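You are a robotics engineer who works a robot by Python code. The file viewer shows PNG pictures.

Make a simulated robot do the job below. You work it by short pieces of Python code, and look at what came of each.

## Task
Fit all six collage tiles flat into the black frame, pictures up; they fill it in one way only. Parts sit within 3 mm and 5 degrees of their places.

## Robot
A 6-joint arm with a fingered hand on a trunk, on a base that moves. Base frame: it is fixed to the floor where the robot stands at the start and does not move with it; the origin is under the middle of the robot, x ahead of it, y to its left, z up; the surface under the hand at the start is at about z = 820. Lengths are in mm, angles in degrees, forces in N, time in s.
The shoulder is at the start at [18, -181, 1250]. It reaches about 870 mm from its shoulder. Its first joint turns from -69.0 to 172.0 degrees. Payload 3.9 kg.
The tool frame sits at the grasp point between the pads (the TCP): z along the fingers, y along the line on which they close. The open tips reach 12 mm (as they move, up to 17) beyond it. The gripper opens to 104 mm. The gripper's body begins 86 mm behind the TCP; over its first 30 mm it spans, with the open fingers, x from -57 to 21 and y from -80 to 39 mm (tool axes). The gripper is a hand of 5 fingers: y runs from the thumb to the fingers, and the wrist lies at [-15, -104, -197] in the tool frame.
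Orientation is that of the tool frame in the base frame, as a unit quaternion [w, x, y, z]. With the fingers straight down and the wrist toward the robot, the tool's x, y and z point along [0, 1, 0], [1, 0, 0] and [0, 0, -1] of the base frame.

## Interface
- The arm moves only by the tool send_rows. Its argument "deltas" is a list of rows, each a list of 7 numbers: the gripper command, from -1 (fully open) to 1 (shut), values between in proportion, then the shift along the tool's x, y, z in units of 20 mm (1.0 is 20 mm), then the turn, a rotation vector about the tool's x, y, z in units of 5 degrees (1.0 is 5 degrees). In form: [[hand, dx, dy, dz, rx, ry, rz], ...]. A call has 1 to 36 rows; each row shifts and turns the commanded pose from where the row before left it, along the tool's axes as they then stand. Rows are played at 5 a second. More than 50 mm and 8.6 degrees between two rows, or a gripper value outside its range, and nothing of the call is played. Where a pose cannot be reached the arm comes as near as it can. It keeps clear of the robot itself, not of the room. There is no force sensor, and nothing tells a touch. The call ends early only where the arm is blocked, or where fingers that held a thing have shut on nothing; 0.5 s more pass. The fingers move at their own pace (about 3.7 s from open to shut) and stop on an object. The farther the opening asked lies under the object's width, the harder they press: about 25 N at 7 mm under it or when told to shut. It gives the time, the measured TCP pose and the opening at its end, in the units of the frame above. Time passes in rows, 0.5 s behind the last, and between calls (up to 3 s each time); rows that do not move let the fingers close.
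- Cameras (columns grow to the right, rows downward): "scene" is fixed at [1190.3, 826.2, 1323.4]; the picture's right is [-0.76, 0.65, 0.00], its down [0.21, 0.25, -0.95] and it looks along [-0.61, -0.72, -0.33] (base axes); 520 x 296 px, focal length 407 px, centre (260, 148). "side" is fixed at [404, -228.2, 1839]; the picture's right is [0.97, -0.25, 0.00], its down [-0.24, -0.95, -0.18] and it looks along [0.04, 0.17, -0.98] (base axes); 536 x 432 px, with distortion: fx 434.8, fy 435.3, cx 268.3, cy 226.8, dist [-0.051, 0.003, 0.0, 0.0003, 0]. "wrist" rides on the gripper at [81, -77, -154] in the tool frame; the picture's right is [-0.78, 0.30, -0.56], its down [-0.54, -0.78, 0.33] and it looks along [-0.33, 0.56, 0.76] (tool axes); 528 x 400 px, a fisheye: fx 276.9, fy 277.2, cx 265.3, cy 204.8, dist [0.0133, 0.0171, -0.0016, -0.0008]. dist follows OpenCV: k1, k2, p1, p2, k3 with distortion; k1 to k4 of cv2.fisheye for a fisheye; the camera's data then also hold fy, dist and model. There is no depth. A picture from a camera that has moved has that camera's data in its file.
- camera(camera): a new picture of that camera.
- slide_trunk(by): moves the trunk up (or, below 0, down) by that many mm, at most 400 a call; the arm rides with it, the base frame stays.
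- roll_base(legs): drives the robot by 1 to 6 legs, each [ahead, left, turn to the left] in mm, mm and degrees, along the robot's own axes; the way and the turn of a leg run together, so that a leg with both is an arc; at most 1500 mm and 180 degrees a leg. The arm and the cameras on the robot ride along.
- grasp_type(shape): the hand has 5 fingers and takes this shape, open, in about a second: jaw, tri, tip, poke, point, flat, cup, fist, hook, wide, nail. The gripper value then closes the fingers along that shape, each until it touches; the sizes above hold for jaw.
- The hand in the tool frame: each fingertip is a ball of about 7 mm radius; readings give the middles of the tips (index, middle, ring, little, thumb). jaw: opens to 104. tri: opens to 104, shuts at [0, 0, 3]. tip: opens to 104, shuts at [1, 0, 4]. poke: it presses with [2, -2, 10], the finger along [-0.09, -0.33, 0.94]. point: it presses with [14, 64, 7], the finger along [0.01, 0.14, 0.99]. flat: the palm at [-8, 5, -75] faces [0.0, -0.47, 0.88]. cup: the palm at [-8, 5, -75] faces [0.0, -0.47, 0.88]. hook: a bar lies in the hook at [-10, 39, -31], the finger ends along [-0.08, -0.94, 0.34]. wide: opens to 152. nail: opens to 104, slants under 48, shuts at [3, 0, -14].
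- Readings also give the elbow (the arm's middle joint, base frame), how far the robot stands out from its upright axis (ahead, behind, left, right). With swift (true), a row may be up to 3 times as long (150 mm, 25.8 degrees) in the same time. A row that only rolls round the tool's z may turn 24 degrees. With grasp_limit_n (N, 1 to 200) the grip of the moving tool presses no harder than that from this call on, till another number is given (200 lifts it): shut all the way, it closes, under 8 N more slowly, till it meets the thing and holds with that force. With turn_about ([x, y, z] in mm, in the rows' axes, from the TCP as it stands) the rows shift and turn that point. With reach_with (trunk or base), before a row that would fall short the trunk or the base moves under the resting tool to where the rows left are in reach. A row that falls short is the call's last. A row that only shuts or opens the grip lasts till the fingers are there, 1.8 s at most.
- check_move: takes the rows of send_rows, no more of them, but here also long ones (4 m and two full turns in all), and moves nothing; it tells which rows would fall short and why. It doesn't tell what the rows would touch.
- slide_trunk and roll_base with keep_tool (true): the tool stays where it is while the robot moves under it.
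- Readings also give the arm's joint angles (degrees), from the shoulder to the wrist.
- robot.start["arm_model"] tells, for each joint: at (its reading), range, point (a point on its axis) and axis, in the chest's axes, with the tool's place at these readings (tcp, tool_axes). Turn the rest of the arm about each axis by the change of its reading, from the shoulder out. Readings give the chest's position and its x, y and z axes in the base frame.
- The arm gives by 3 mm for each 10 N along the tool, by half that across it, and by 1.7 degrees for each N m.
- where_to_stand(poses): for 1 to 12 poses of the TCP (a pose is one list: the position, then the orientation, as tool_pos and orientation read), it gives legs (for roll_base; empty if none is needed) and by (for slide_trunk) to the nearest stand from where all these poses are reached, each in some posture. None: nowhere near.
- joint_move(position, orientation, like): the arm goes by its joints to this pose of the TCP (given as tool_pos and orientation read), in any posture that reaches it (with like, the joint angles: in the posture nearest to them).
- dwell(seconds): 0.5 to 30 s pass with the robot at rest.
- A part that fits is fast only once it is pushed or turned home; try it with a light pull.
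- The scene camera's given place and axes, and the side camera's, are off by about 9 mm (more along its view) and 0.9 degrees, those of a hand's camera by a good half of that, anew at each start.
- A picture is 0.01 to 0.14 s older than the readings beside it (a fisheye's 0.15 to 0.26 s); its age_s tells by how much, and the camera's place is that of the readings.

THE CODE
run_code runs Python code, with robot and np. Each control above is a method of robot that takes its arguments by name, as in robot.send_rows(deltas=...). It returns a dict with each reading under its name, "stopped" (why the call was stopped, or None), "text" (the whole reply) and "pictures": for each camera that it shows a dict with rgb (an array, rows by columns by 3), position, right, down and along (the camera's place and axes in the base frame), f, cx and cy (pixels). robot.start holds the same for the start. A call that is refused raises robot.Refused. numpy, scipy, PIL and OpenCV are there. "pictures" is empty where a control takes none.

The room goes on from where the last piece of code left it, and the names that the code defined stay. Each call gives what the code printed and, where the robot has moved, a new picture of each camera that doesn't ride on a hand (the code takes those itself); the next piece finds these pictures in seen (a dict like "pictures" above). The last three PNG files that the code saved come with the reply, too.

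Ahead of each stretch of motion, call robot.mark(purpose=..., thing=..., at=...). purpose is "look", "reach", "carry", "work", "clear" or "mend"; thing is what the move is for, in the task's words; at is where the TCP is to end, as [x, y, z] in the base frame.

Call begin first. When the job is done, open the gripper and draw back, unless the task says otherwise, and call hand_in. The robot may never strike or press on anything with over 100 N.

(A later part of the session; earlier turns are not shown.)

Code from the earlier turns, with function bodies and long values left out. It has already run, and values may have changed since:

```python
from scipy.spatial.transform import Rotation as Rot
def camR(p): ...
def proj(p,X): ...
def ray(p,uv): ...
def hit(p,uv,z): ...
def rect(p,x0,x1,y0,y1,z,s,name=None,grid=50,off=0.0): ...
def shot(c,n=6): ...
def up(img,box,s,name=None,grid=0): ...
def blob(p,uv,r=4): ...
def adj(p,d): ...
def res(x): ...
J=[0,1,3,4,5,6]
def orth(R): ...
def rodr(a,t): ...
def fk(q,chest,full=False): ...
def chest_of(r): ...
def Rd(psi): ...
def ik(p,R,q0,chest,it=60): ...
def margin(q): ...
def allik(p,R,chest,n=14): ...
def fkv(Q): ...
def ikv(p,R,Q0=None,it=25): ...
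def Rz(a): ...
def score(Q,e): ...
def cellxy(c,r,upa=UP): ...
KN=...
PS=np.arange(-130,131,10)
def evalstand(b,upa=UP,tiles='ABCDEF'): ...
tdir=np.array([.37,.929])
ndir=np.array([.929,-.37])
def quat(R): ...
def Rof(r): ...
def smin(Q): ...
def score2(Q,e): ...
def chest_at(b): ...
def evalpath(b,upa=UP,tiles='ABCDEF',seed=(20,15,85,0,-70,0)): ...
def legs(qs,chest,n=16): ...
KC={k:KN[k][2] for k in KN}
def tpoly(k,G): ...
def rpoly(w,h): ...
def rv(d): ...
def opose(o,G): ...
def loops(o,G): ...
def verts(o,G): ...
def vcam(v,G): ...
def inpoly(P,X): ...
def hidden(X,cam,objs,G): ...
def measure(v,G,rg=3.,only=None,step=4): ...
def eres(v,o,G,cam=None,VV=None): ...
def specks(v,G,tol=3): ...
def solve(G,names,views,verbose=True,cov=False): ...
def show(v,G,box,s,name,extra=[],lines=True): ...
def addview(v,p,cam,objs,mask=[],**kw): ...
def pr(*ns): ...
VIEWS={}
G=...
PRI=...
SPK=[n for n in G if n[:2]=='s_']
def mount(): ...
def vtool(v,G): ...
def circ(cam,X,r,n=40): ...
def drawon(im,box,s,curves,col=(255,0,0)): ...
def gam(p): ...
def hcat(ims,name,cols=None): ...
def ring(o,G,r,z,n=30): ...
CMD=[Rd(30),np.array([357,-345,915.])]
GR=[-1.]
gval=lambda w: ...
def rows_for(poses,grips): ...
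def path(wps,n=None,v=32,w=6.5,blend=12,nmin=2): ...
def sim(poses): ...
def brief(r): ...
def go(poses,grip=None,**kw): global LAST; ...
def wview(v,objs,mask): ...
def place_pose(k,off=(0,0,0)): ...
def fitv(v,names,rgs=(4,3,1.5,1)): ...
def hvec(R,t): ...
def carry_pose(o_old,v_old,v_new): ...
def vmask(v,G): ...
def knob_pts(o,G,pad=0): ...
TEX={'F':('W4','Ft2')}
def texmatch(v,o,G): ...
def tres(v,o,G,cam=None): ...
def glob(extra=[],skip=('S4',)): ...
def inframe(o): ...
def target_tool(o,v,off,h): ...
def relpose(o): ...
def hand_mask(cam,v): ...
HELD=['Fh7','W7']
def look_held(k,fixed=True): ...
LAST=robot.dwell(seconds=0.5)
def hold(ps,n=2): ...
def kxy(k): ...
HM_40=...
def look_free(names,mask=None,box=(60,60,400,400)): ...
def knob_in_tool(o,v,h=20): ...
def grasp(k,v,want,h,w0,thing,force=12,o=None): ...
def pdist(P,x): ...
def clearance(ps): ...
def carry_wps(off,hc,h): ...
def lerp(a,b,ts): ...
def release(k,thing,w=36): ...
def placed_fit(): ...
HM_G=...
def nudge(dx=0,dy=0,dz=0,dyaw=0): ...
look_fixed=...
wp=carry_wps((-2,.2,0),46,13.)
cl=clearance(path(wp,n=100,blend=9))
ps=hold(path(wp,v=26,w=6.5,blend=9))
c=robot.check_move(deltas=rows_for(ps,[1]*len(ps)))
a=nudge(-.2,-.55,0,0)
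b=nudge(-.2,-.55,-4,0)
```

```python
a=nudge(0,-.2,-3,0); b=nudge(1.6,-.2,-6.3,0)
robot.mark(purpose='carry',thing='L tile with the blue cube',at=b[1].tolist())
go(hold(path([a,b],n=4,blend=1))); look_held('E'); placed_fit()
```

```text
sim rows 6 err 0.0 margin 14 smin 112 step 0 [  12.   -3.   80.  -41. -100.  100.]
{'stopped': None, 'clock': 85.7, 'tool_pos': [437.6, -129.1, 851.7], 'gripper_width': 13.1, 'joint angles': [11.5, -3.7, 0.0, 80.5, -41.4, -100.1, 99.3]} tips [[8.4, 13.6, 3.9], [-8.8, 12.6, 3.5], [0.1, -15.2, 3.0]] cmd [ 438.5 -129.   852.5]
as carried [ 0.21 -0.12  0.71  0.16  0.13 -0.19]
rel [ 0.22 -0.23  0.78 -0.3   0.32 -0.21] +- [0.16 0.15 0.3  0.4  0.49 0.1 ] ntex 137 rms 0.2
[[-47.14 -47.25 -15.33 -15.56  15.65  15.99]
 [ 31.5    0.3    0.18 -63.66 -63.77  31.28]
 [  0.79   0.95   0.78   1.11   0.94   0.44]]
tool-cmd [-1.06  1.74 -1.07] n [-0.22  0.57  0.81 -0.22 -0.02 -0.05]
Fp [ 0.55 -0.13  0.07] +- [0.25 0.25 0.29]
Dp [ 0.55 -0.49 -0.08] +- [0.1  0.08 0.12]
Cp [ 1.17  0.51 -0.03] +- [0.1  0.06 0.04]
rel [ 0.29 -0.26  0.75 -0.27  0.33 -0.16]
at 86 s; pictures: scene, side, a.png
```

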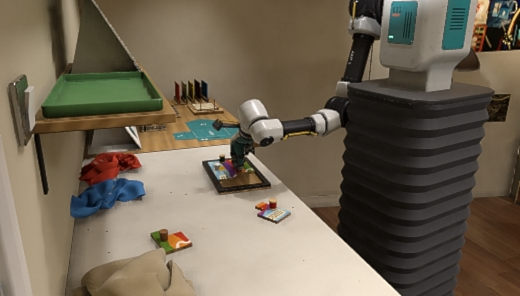

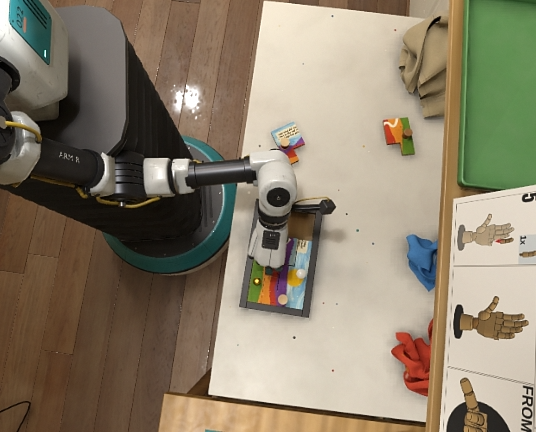

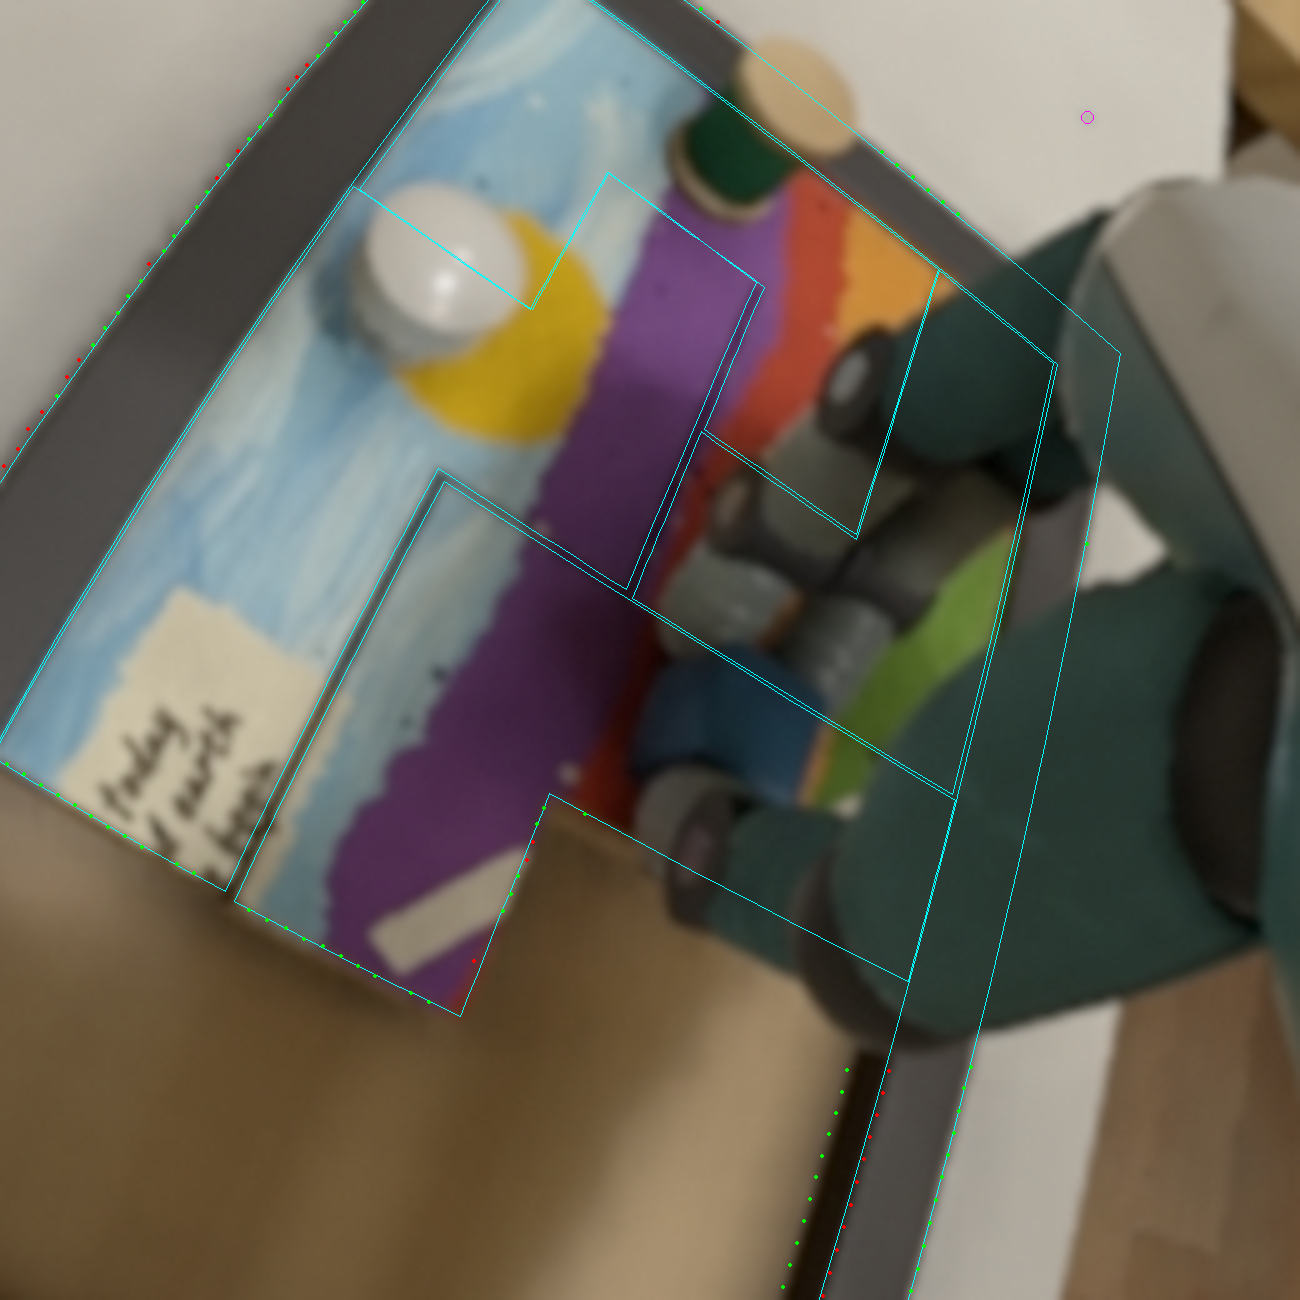

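```python
b=nudge(.75,.85,-.3,0)
robot.mark(purpose='work',thing='L tile with the blue cube',at=b[1].tolist())
go(hold([b])); look_held('E'); placed_fit()
bx=np.array(LAST['robot x, y, heading']); ch=chest_of(LAST); CHB=(Rz(-bx[2])@(ch[0]-[bx[0],bx[1],0]),Rz(-bx[2])@ch[1]); print(bx,CHB)
def chest_at(b):
    Rb=Rz(b[2]); return Rb@CHB[0]+[b[0],b[1],b[3]],Rb@CHB[1]
FC=G['fr'][:2].copy()
for k in 'AB': KN[k]=(tuple(kxy(k)),G[k+'t'][2]+90,KC[k])
out=[]
for s_ in range(270,521,40):
    for h in range(-4,29,4):
        s=evalpath((*(tdir*s_),h,0),tiles='AB'); out.append((s.max(1).min().round(),s_,h,s.max(1).round(),PS[s.argmax(1)]))
out.sort(key=lambda o:-o[0])
for o in out[:14]: print(o)
```

```text
sim rows 3 err 0.0 margin 15 smin 112 step 1 [  12.   -3.   80.  -41. -100.  100.]
{'stopped': None, 'clock': 86.4, 'tool_pos': [437.6, -128.9, 850.8], 'gripper_width': 13.1, 'joint angles': [11.6, -3.5, 0.0, 80.3, -41.2, -100.0, 99.3]} tips [[8.4, 13.6, 3.9], [-7.1, 12.2, 4.3], [0.1, -15.2, 3.0]] cmd [ 439.  -130.   852.2]
as carried [ 1.13  0.35  0.23 -0.28  0.3  -0.16]
rel [ 1.12  0.38  0.25 -0.19  0.25 -0.17] +- [0.16 0.15 0.29 0.39 0.48 0.1 ] ntex 139 rms 0.21
[[-46.26 -46.35 -14.43 -14.62  16.59  16.87]
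 [ 32.08   0.88   0.78 -63.06 -63.16  31.89]
 [  0.3    0.41   0.27   0.48   0.34   0.03]]
tool-cmd [-1.38  1.7  -1.31] n [ 0.53 -0.61 -0.88 -0.17 -0.19 -0.05]
Fp [ 0.55 -0.12  0.07] +- [0.25 0.25 0.29]
Dp [ 0.53 -0.45  0.05] +- [0.1  0.08 0.12]
Cp [ 1.19  0.54 -0.02] +- [0.1  0.06 0.04]
rel [ 1.16  0.39  0.24 -0.2   0.25 -0.17]
[102.7 253.2 -10. ] (array([ -31.9 ,   -5.12, 1345.5 ]), array([[ 1.,  0.,  0.],
       [-0.,  1., -0.],
       [-0.,  0.,  1.]]))
(np.float64(23.0), 430, 8, array([27., 23.]), array([ 50, -40]))
(np.float64(22.0), 350, 16, array([25., 22.]), array([ 70, -20]))
(np.float64(22.0), 390, 12, array([26., 22.]), array([ 60, -30]))
(np.float64(21.0), 270, 20, array([25., 21.]), array([ 90, -20]))
(np.float64(21.0), 270, 24, array([24., 21.]), array([ 90, -10]))
(np.float64(21.0), 310, 16, array([26., 21.]), array([ 90, -30]))
(np.float64(20.0), 310, 20, array([25., 20.]), array([ 80, -10]))
(np.float64(20.0), 430, 12, array([23., 20.]), array([ 40, -20]))
(np.float64(20.0), 470, 8, array([23., 20.]), array([ 40, -40]))
(np.float64(19.0), 350, 12, array([27., 19.]), array([ 90, -30]))
(np.float64(19.0), 390, 16, array([24., 19.]), array([ 50, -10]))
(np.float64(18.0), 270, 28, array([23., 18.]), array([70, 10]))
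(np.float64(18.0), 350, 20, array([23., 18.]), array([60,  0]))
(np.float64(18.0), 510, 4, array([24., 18.]), array([ 30, -50]))
at 86 s; pictures: scene, side, a.png
```

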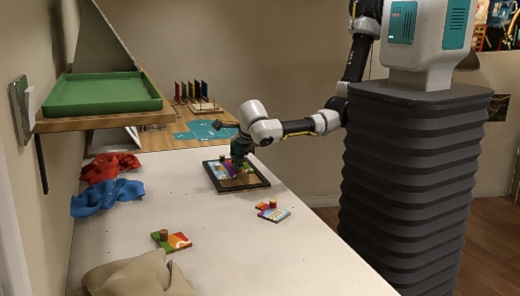

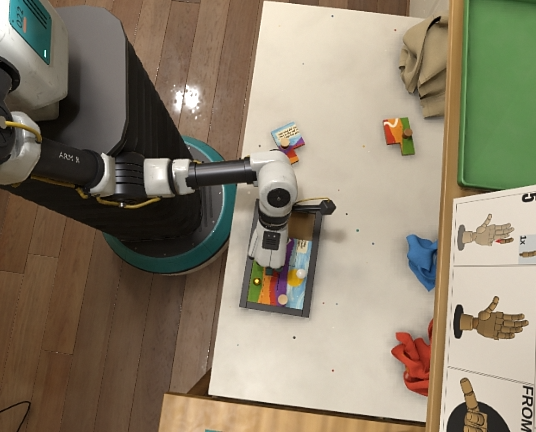

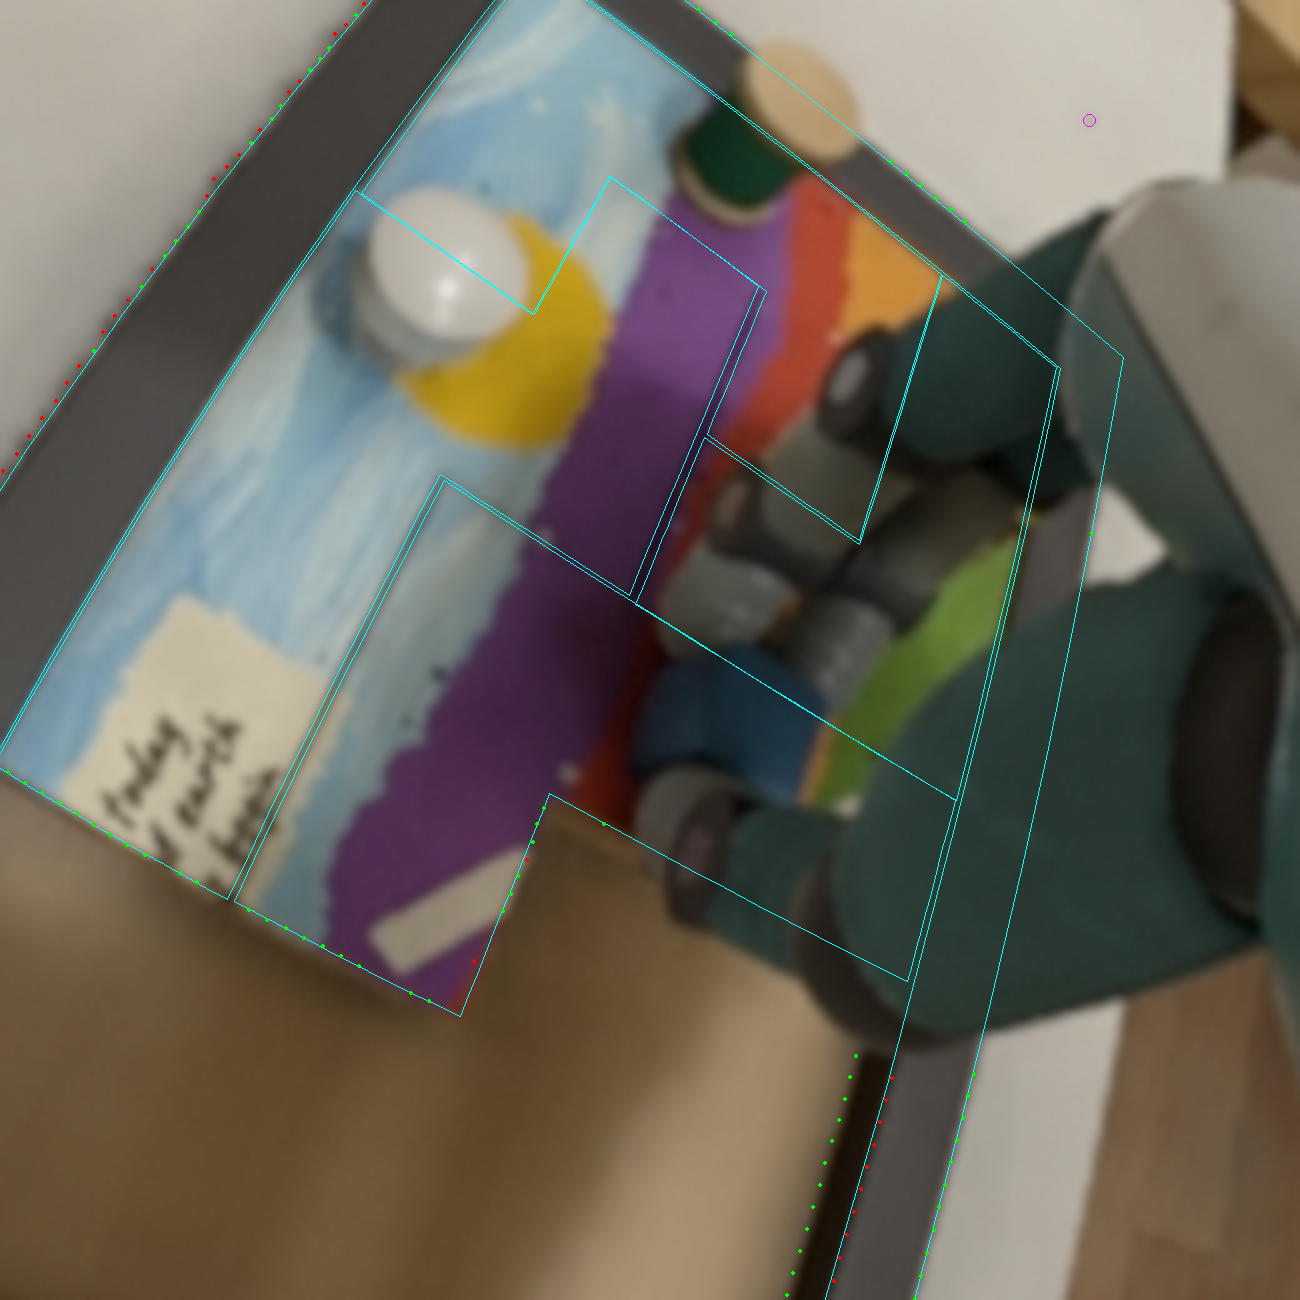

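```python
def shelf_clear(q,ch):
    p,R,Ps,As=fk(q,ch,True); w=Ps[4]; h=Ps[3]+As[3]*((w-Ps[3])@As[3]); out=[]
    for X,r_ in ((w,60),(h,60),(Ps[2],70),((Ps[2]+h)/2,50),(p+R@[81,-77,-154],35)):
        out.append(np.hypot(max(692-X[:2]@ndir,0),max(1145-X[2],0))-r_)
    return min(out)
def trial(b,pB,pA):
    ch=chest_at(b); D=Rz(b[2]-bx[2]); save=[CMD[0].copy(),CMD[1].copy()]
    CMD[0]=D@CMD[0]; CMD[1]=D@(CMD[1]+[0,0,36]-[bx[0],bx[1],0])+[b[0],b[1],0]; st=CMD[1].copy()
    B=np.array([*kxy('B'),846]);A=np.array([*kxy('A'),846]);PB=place_pose('B')[1]+[0,0,24];PA=place_pose('A')[1]+[0,0,24]; dB=164.2; dA=-124; u=np.array([0,0,34])
    segs=[[(Rd(pB),B+u),(Rd(pB),B)],[(Rd(pB),B+u),(Rd(pB+dB),PB+u),(Rd(pB+dB),PB)],[(Rd(pB+dB),PB+u),(Rd(pA),A+u),(Rd(pA),A)],[(Rd(pA),A+u),(Rd(pA+dA),PA+u),(Rd(pA+dA),PA)]]
    q=np.array(LAST['joint angles']); print(np.round(b),pB,pA,'start',st.round())
    for sg in segs:
        o=[]
        for R,p in path(sg):
            q,e=ik(p,R,q,ch); o.append([e,margin(q),smin(q[J][None])[0],shelf_clear(q,ch)])
        CMD[:]=[R,p]; o=np.array(o); print('   err %.1f margin %.0f smin %.0f shelf %.0f'%(o[:,0].max(),*o[:,1:].min(0)),q[J].round())
    CMD[:]=save
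trial((*(tdir*430),8,0),-40,55); trial((*(tdir*430),8,0),-50,65); trial((*(tdir*410),8,0),-45,70); trial((*(tdir*390),12,0),-35,70)
```

```text
[159. 399.   8.   0.] -40 55 start [597. 139. 888.]
   err 0.0 margin 11 smin 39 shelf 38 [ 44.  10.  28. -24. -47.  55.]
   err 0.0 margin 20 smin 41 shelf 38 [ -13.   60.   84.   92.  -95. -125.]
   err 0.0 margin 21 smin 40 shelf 127 [-19.  42. 111.  63. -57. -41.]
   err 0.0 margin 25 smin 42 shelf 193 [-22.  36. 105.  -4. -80.  93.]
[159. 399.   8.   0.] -50 65 start [597. 139. 888.]
   err 0.0 margin 11 smin 21 shelf 35 [ 49.   9.  17. -32. -47.  71.]
   err 0.0 margin 20 smin 30 shelf 35 [ -17.   63.   84.   99.  -87. -119.]
   err 0.0 margin 29 smin 36 shelf 136 [-15.  42. 108.  69. -63. -52.]
   err 0.0 margin 24 smin 32 shelf 193 [-27.  40. 107.  -2. -72.  89.]
[152. 381.   8.   0.] -45 70 start [590. 120. 888.]
   err 0.0 margin 11 smin 20 shelf 38 [ 49.   7.  17. -32. -45.  67.]
   err 0.0 margin 20 smin 29 shelf 37 [ -14.   60.   86.   94.  -91. -119.]
   err 0.0 margin 24 smin 41 shelf 131 [-11.  38. 107.  67. -71. -57.]
   err 0.0 margin 25 smin 43 shelf 184 [-26.  37. 108.  -4. -71.  83.]
[144. 362.  12.   0.] -35 70 start [600. 133. 888.]
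   err 0.0 margin 11 smin 48 shelf 39 [ 41.  11.  33. -21. -48.  52.]
   err 0.0 margin 25 smin 36 shelf 38 [ -19.   63.   90.   95.  -90. -123.]
   err 0.0 margin 26 smin 35 shelf 123 [-15.  40. 109.  67. -65. -52.]
   err 0.0 margin 23 smin 32 shelf 184 [-30.  39. 110.  -4. -72.  90.]
at 86 s; pictures: none, as the robot has not moved
```

```python
release('E','L tile with the blue cube',36); PRI['Ep']=(G['Ep'].copy(),np.array([.5,.5,.5]))
robot.mark(purpose='clear',thing='L tile with the blue cube',at=(CMD[1]+[0,0,44]).tolist())
go(path([(CMD[0],CMD[1]+[0,0,44])]),gval(40))
robot.mark(purpose='reach',thing='tile with the cork',at=[600,137,896])
r=robot.roll_base(legs=[[48,122,21]]); print(r['text']); LAST=r
b2=np.array(r['robot x, y, heading']); D=Rz(b2[2]-bx[2]); CMD[0]=D@CMD[0]; CMD[1]=D@(CMD[1]-[bx[0],bx[1],0])+[b2[0],b2[1],0]; print(CMD[1],np.degrees(Rot.from_matrix(Rof(LAST)@CMD[0].T).as_rotvec()))
c=robot.check_move(deltas=[[GR[0],0,0,0,0,0,0]]); print(c['text']); print(np.array(r['fingertips'])@CMD[0].T+CMD[1])
```

```text
sim rows 1 err 0.0 margin 15 smin 112 step 0 [  12.   -3.   80.  -41. -100.  100.]
{'stopped': None, 'clock': 87.9, 'tool_pos': [437.6, -128.8, 851.0], 'gripper_width': 35.4, 'joint angles': [11.6, -3.6, 0.0, 80.3, -41.2, -100.0, 99.3]} tips [[7.4, 25.2, 4.1], [-9.7, 25.2, 4.1], [-0.1, -26.0, 2.8]] cmd [ 439.  -130.   852.2]
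sim rows 5 err 0.0 margin 9 smin 113 step 2 [  13.   -3.   87.  -42. -106.   94.]
{'stopped': None, 'clock': 89.3, 'tool_pos': [437.0, -128.8, 894.6], 'gripper_width': 38.5, 'joint angles': [12.6, -3.7, 0.0, 87.2, -42.6, -105.9, 94.0]} tips [[7.9, 27.5, 4.0], [-8.7, 26.6, 4.2], [0.0, -28.7, 2.9]] cmd [ 439.  -130.   896.2]
clock: 91.3
tool_pos: [597.3, 139.7, 895.6]
orientation: [0.011, 1.0, -0.018, -0.002]
gripper_width: 38.5
shape: tri
fingertips: [[7.9, 27.5, 4.0], [-8.7, 26.6, 4.2], [-25.3, -6.5, -56.0], [-36.7, -7.5, -62.3], [0.0, -28.7, 2.9]]
joint angles: [12.6, -3.9, 0.0, 87.0, -42.7, -105.8, 94.1]
elbow: [284.0, 238.0, 1032.3]
trunk travel left (down, up): [-450.0, 7.0]
robot x, y, heading: [147.5, 373.1, 10.8]
stands out: [456.0, 312.0, 291.0, 375.0]
chest position: [118.6, 366.9, 1346.5]
chest axes: [[0.982, 0.1887, -0.0013], [-0.1887, 0.982, 0.001], [0.0014, -0.0008, 1.0]]
[597.91 134.31 896.24] [0.17 0.17 0.15]
every row is in reach
fingertips at the last pose, as now bent (base frame): [[605.0, 113.0, 891.0], [588.0, 113.0, 891.0], [574.0, 149.0, 950.0], [562.0, 151.0, 956.0], [599.0, 168.0, 891.0]]
[[604.74 106.43 892.92]
 [588.18 107.97 892.71]
 [572.96 143.17 952.07]
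 [561.62 144.76 958.35]
 [599.01 162.91 892.63]]
at 91 s; pictures: scene, side
```

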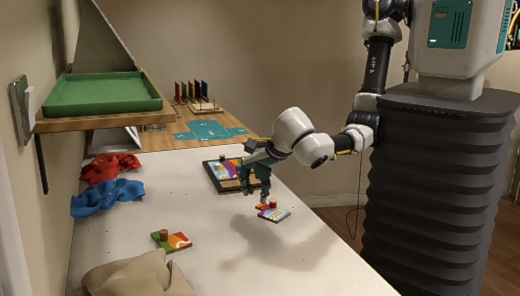

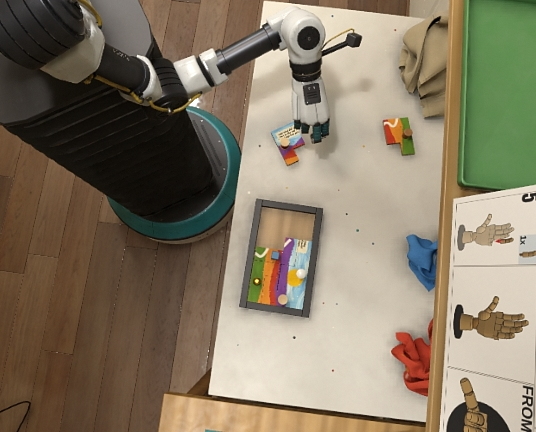

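```python
CMD[0]=Rof(LAST); CMD[1]=np.array([598.,139.9,894.7])
psi=-36; tg=np.array([*kxy('B'),871.])-Rd(psi)@[0,2,0]
ps=hold(path([(Rd(psi),tg+[0,0,12]),(Rd(psi),tg)],v=28,blend=7))
robot.mark(purpose='reach',thing='tile with the cork',at=tg.tolist())
r=go(ps)
v=look_free(['Bt'],box=(0,0,400,400)); print(knob_in_tool('Bt',v,20)); look_fixed(v)
```

```text
sim rows 15 err 0.0 margin 10 smin 63 step 7 [ 39.  11.  42. -18. -54.  49.]
{'stopped': None, 'clock': 95.1, 'tool_pos': [820.9, 83.5, 870.7], 'gripper_width': 38.5, 'joint angles': [38.1, 10.9, 0.0, 44.0, -18.8, -55.6, 49.2]} tips [[7.9, 27.5, 4.0], [-8.7, 26.6, 4.2], [0.0, -28.7, 2.9]] cmd [820.7  82.  871. ]
before [array([822.3 ,  80.81,  83.  ])]
nW33 [-0.74 -1.8  -0.06  0.08 -0.13 -0.22] +- [0.84 0.51 0.51 0.14 0.18 0.1 ]
Bt [822.43  79.99  82.8 ] +- [0.32 0.37 0.2 ]
tool-cmd [-0.32  0.04 -0.98] {'fr': 0, 'At': 0, 'Bt': 58, 'Fp': 0, 'Dp': 0, 'Cp': 0, 'Ep': 0}
[-0.57  2.92 28.37]
Fp [ 0.61 -0.3   0.18] +- [0.21 0.17 0.24]
Dp [ 0.67 -0.47 -0.07] +- [0.17 0.15 0.21]
Cp [ 1.15  0.36 -0.13] +- [0.24 0.21 0.24]
Ep [ 0.9   0.86 -0.47] +- [0.27 0.22 0.32]
at 95 s; pictures: scene, side, a.png, b.png
```

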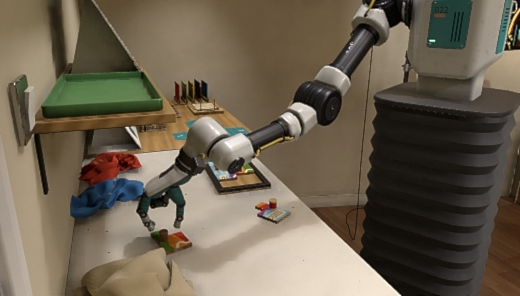

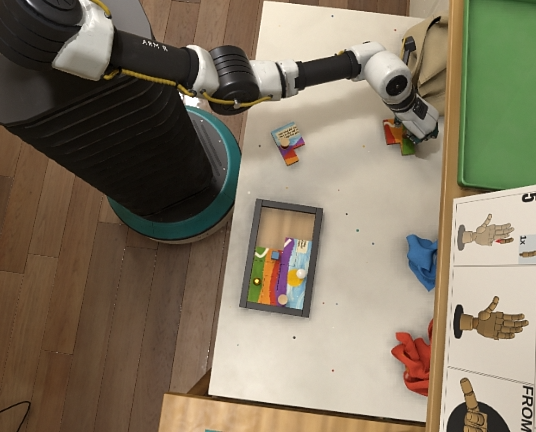

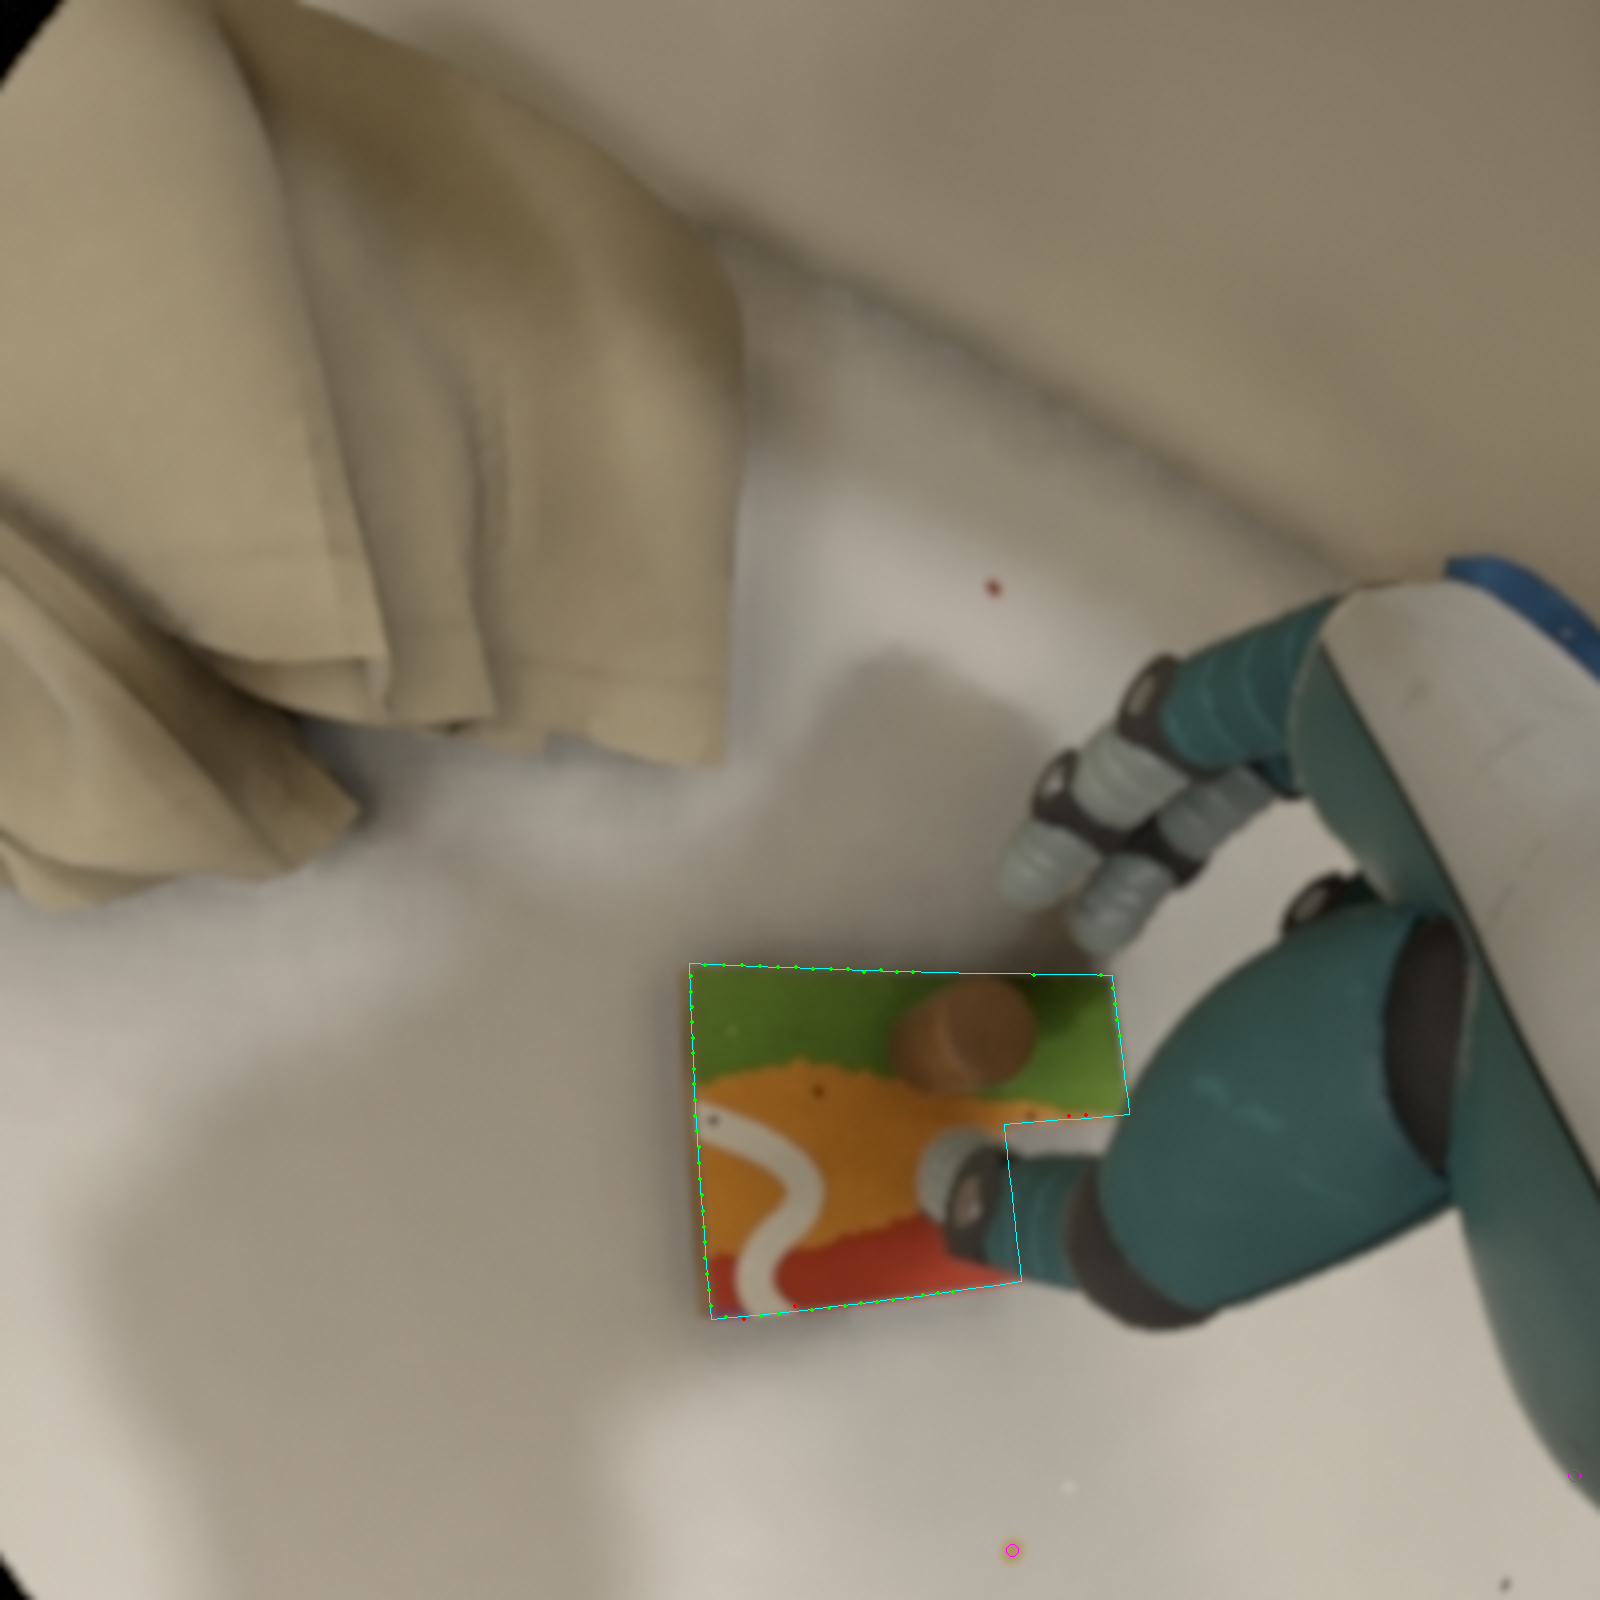

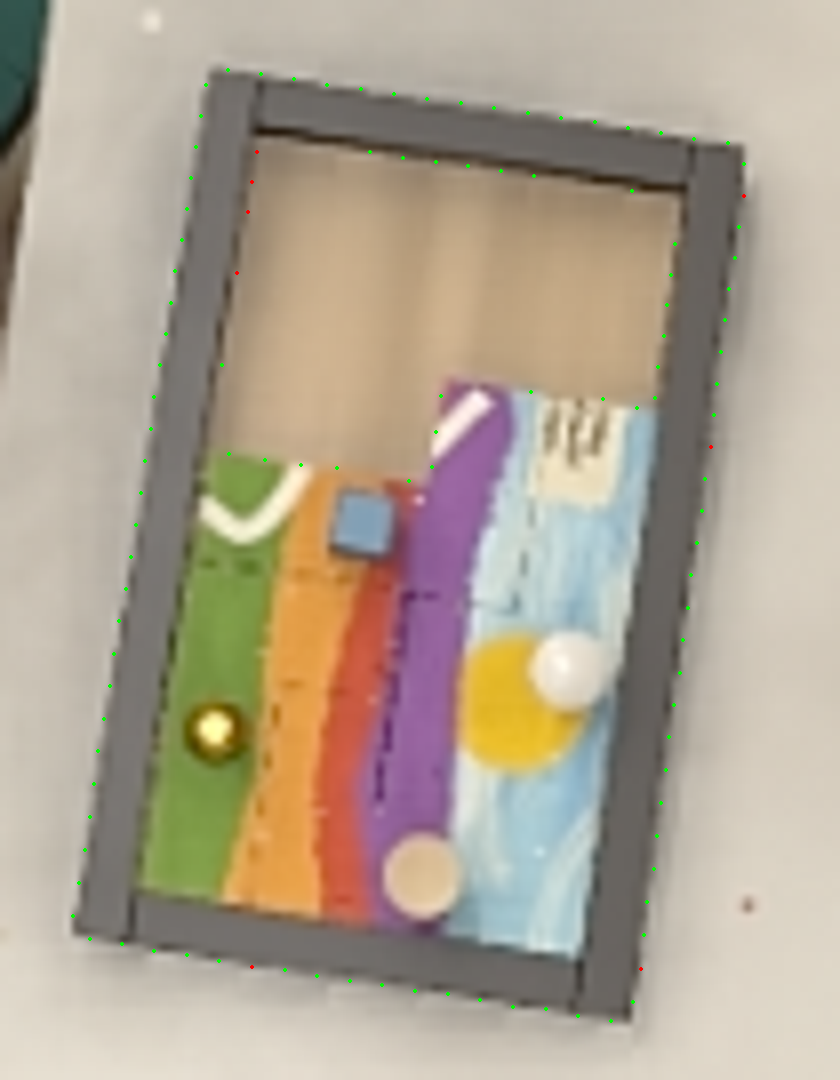

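```python
for M in (HM_40,HM_G):
    i=M[0].index((410,400)); M[0][i:i+1]=[(415,400),(390,374),(374,345)]
for nm,u in (('s_r3',(248,146.6)),('s_w2',(266.5,371.5))):
    G[nm]=hit(vcam('W33',G),blob(VIEWS['W33']['p'],u,5)[0],G['zt'][0])[0,:2]; SPK.append(nm)
for it in range(2):
    for v in ('W18','W33','W1','W2','S3'): specks(v,G,2.5); VIEWS[v]['sp'].pop('s_r2',None); measure(v,G,1)
    solve(G,['Bt','nW33','nW18','s_r3','s_w2','s_ye'],['W18','W33','W1','W2','S3'])
pr('Bt','nW33'); print(list(VIEWS['W33']['sp']),knob_in_tool('Bt','W33',20))
TEX['B']=('W33','Bt')
grasp('B','W33',np.array([0.1,1.9,3.4]),20.5,30,'tile with the cork')
```

```text
cost 81.5 1110
cost 81.7 1110
Bt [822.36  80.61  83.  ] +- [0.17 0.18 0.13]
nW33 [-0.73 -0.69 -0.35 -0.09  0.01  0.02] +- [0.45 0.4  0.36 0.11 0.1  0.09]
['s_ye', 's_r3', 's_w2'] [-0.63  2.86 28.35]
sim rows 8 err 0.0 margin 32 smin 50 step 3 [ 40.  11.  34. -21. -48.  52.]
{'stopped': None, 'clock': 98.3, 'tool_pos': [821.0, 82.8, 845.2], 'gripper_width': 12.5, 'joint angles': [40.0, 10.6, 0.0, 35.7, -20.9, -49.4, 52.0]} tips [[7.6, 13.5, 3.6], [-8.5, 13.1, 3.8], [0.1, -13.4, 2.9]] cmd [821.   80.8 846.5]
[822.36  80.61  83.  ] [822.69  80.93 822.34  -0.27   0.51  80.59] [0.07 0.12 0.2  0.34 0.29 0.08] knob [0.54 1.87 2.36] corners z [1.18 0.92 1.12 0.87 0.29 0.79]
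at 98 s; pictures: scene, side, a.png
```

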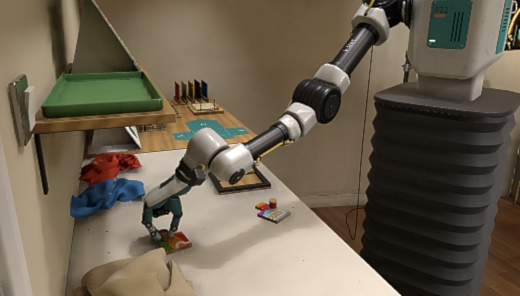

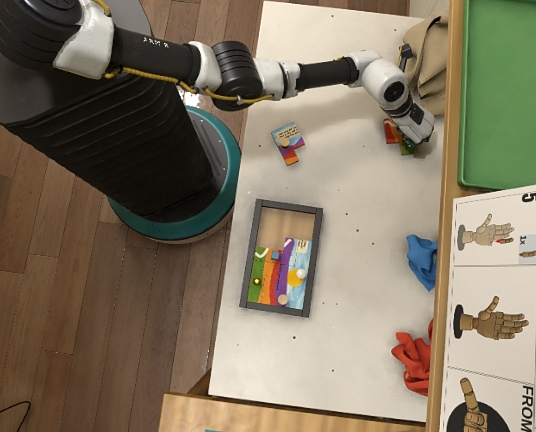

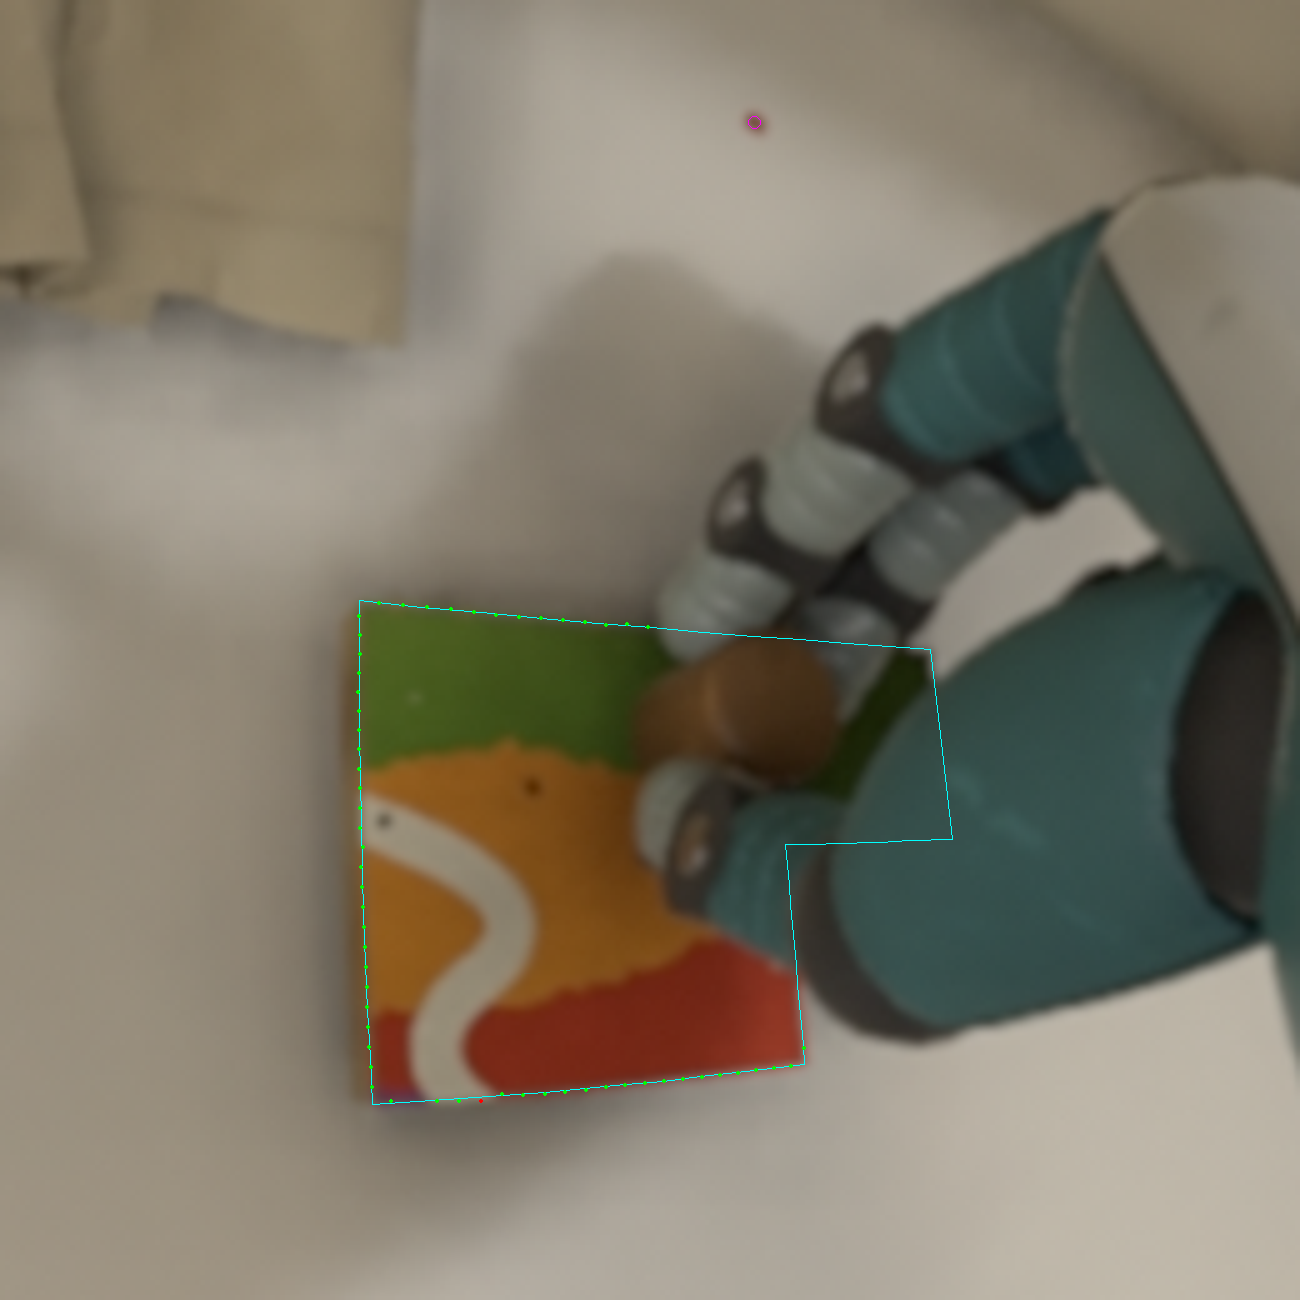

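```python
wp=carry_wps((.5,.3,0),28,13.5); cl=clearance(path(wp,n=100,blend=8)); print(cl)
ps=hold(path(wp,v=26,w=7,blend=8)); c=robot.check_move(deltas=rows_for(ps,[1]*len(ps))); print(c['text'][:200])
q=np.array(LAST['joint angles']); sc=[]
for R,p in ps: q,e=ik(p,R,q,chest_of(LAST)); sc.append(shelf_clear(q,chest_of(LAST)))
print(min(sc))
if min(cl.values())>3 and c['text'].startswith('every row') and min(sc)>20:
    robot.mark(purpose='carry',thing='tile with the cork',at=wp[-1][1].tolist())
    go(ps); look_held('B'); placed_fit(); show(HELD[1],G,(0,0,400,400),3.5,'a.png')
```

```text
{'At': 94.1, 'Fp': 69.6, 'Dp': 100.1, 'Cp': 56.2, 'Ep': 3.0}
every row is in reach
fingertips at the last pose, as now bent (base frame): [[420.0, -54.0, 863.0], [433.0, -43.0, 863.0], [459.0, -48.0, 928.0], [468.0, -41.0, 934.0], [443.0, -69.0, 863.0]]
36.536913739855976
at 98 s; pictures: scene, side
```

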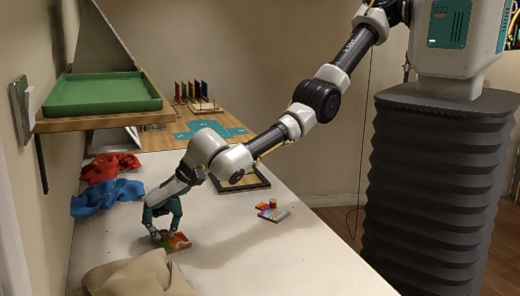

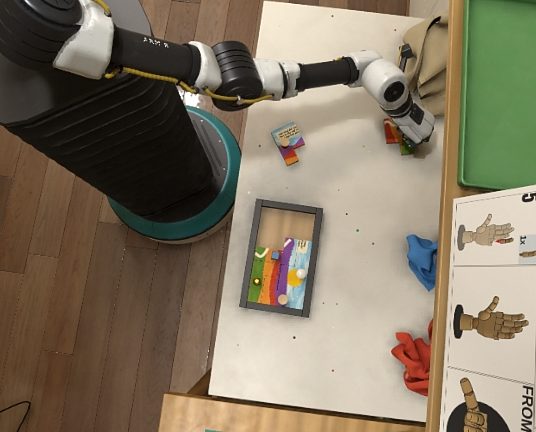

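```python
wp=carry_wps((.3,.3,0),38,13.5); wp[0]=(wp[0][0],wp[0][1]-[0,0,12]); cl=clearance(path(wp,n=100,blend=8)); print(cl)
ps=hold(path(wp,v=26,w=7,blend=8)); c=robot.check_move(deltas=rows_for(ps,[1]*len(ps))); print(c['text'][:30],len(ps))
if min(cl.values())>4 and c['text'].startswith('every row'):
    robot.mark(purpose='carry',thing='tile with the cork',at=wp[-1][1].tolist())
    go(ps); look_held('B'); placed_fit(); show(HELD[1],G,(0,0,400,400),3.5,'a.png')
```

```text
{'At': 94.0, 'Fp': 69.8, 'Dp': 100.3, 'Cp': 56.3, 'Ep': 3.2}
every row is in reach
fingerti 31
at 98 s; pictures: scene, side
```

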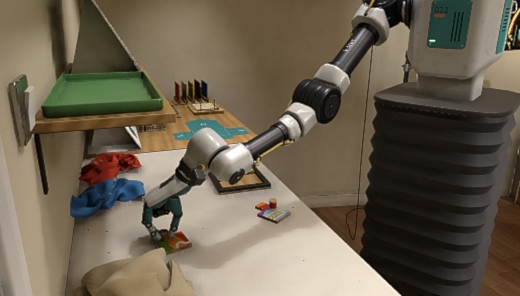

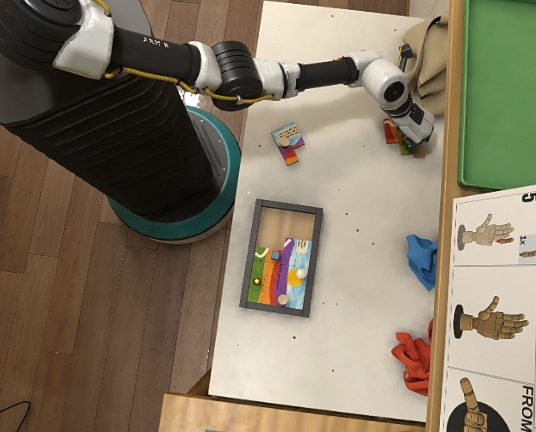

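```python
robot.mark(purpose='carry',thing='tile with the cork',at=wp[-1][1].tolist())
go(ps); look_held('B'); placed_fit(); show(HELD[1],G,(0,0,400,400),3.5,'a.png')
```

```text
sim rows 31 err 0.0 margin 22 smin 38 step 9 [ -18.   64.   89.   95.  -93. -125.]
{'stopped': None, 'clock': 105.4, 'tool_pos': [434.0, -59.3, 866.2], 'gripper_width': 12.8, 'joint angles': [-18.4, 64.8, 0.0, 90.5, 96.2, -92.3, -123.4]} tips [[7.6, 13.5, 3.6], [-8.5, 13.1, 3.8], [0.4, -13.7, 3.2]] cmd [434.6 -58.3 866.4]
as carried [ 0.78  1.14 14.68  0.33 -0.41 -0.01]
rel [ 0.75  1.61 14.58  1.11 -1.04  1.27] +- [0.09 0.13 0.25 0.37 0.31 0.09] ntex 145 rms 0.28
[[ -79.75  -79.04 -110.95 -110.26  -15.24  -16.65]
 [   0.88  -31.03  -31.72  -62.92  -60.83    2.27]
 [  15.19   14.58   13.99   13.4    15.16   16.36]]
tool-cmd [ 0.57  0.29 -0.12] n [-1.76  2.76  0.51 -0.66 -0.43  0.05]
Fp [ 0.78 -0.11 -0.02] +- [0.11 0.08 0.09]
Dp [ 0.88  0.01 -0.17] +- [0.11 0.1  0.08]
Cp [1.43 1.01 0.02] +- [0.11 0.09 0.07]
Ep [ 1.04  1.11 -0.87] +- [0.1  0.08 0.07]
rel [ 1.    2.06 15.22  0.74 -0.98  1.25]
at 105 s; pictures: scene, side, a.png
```

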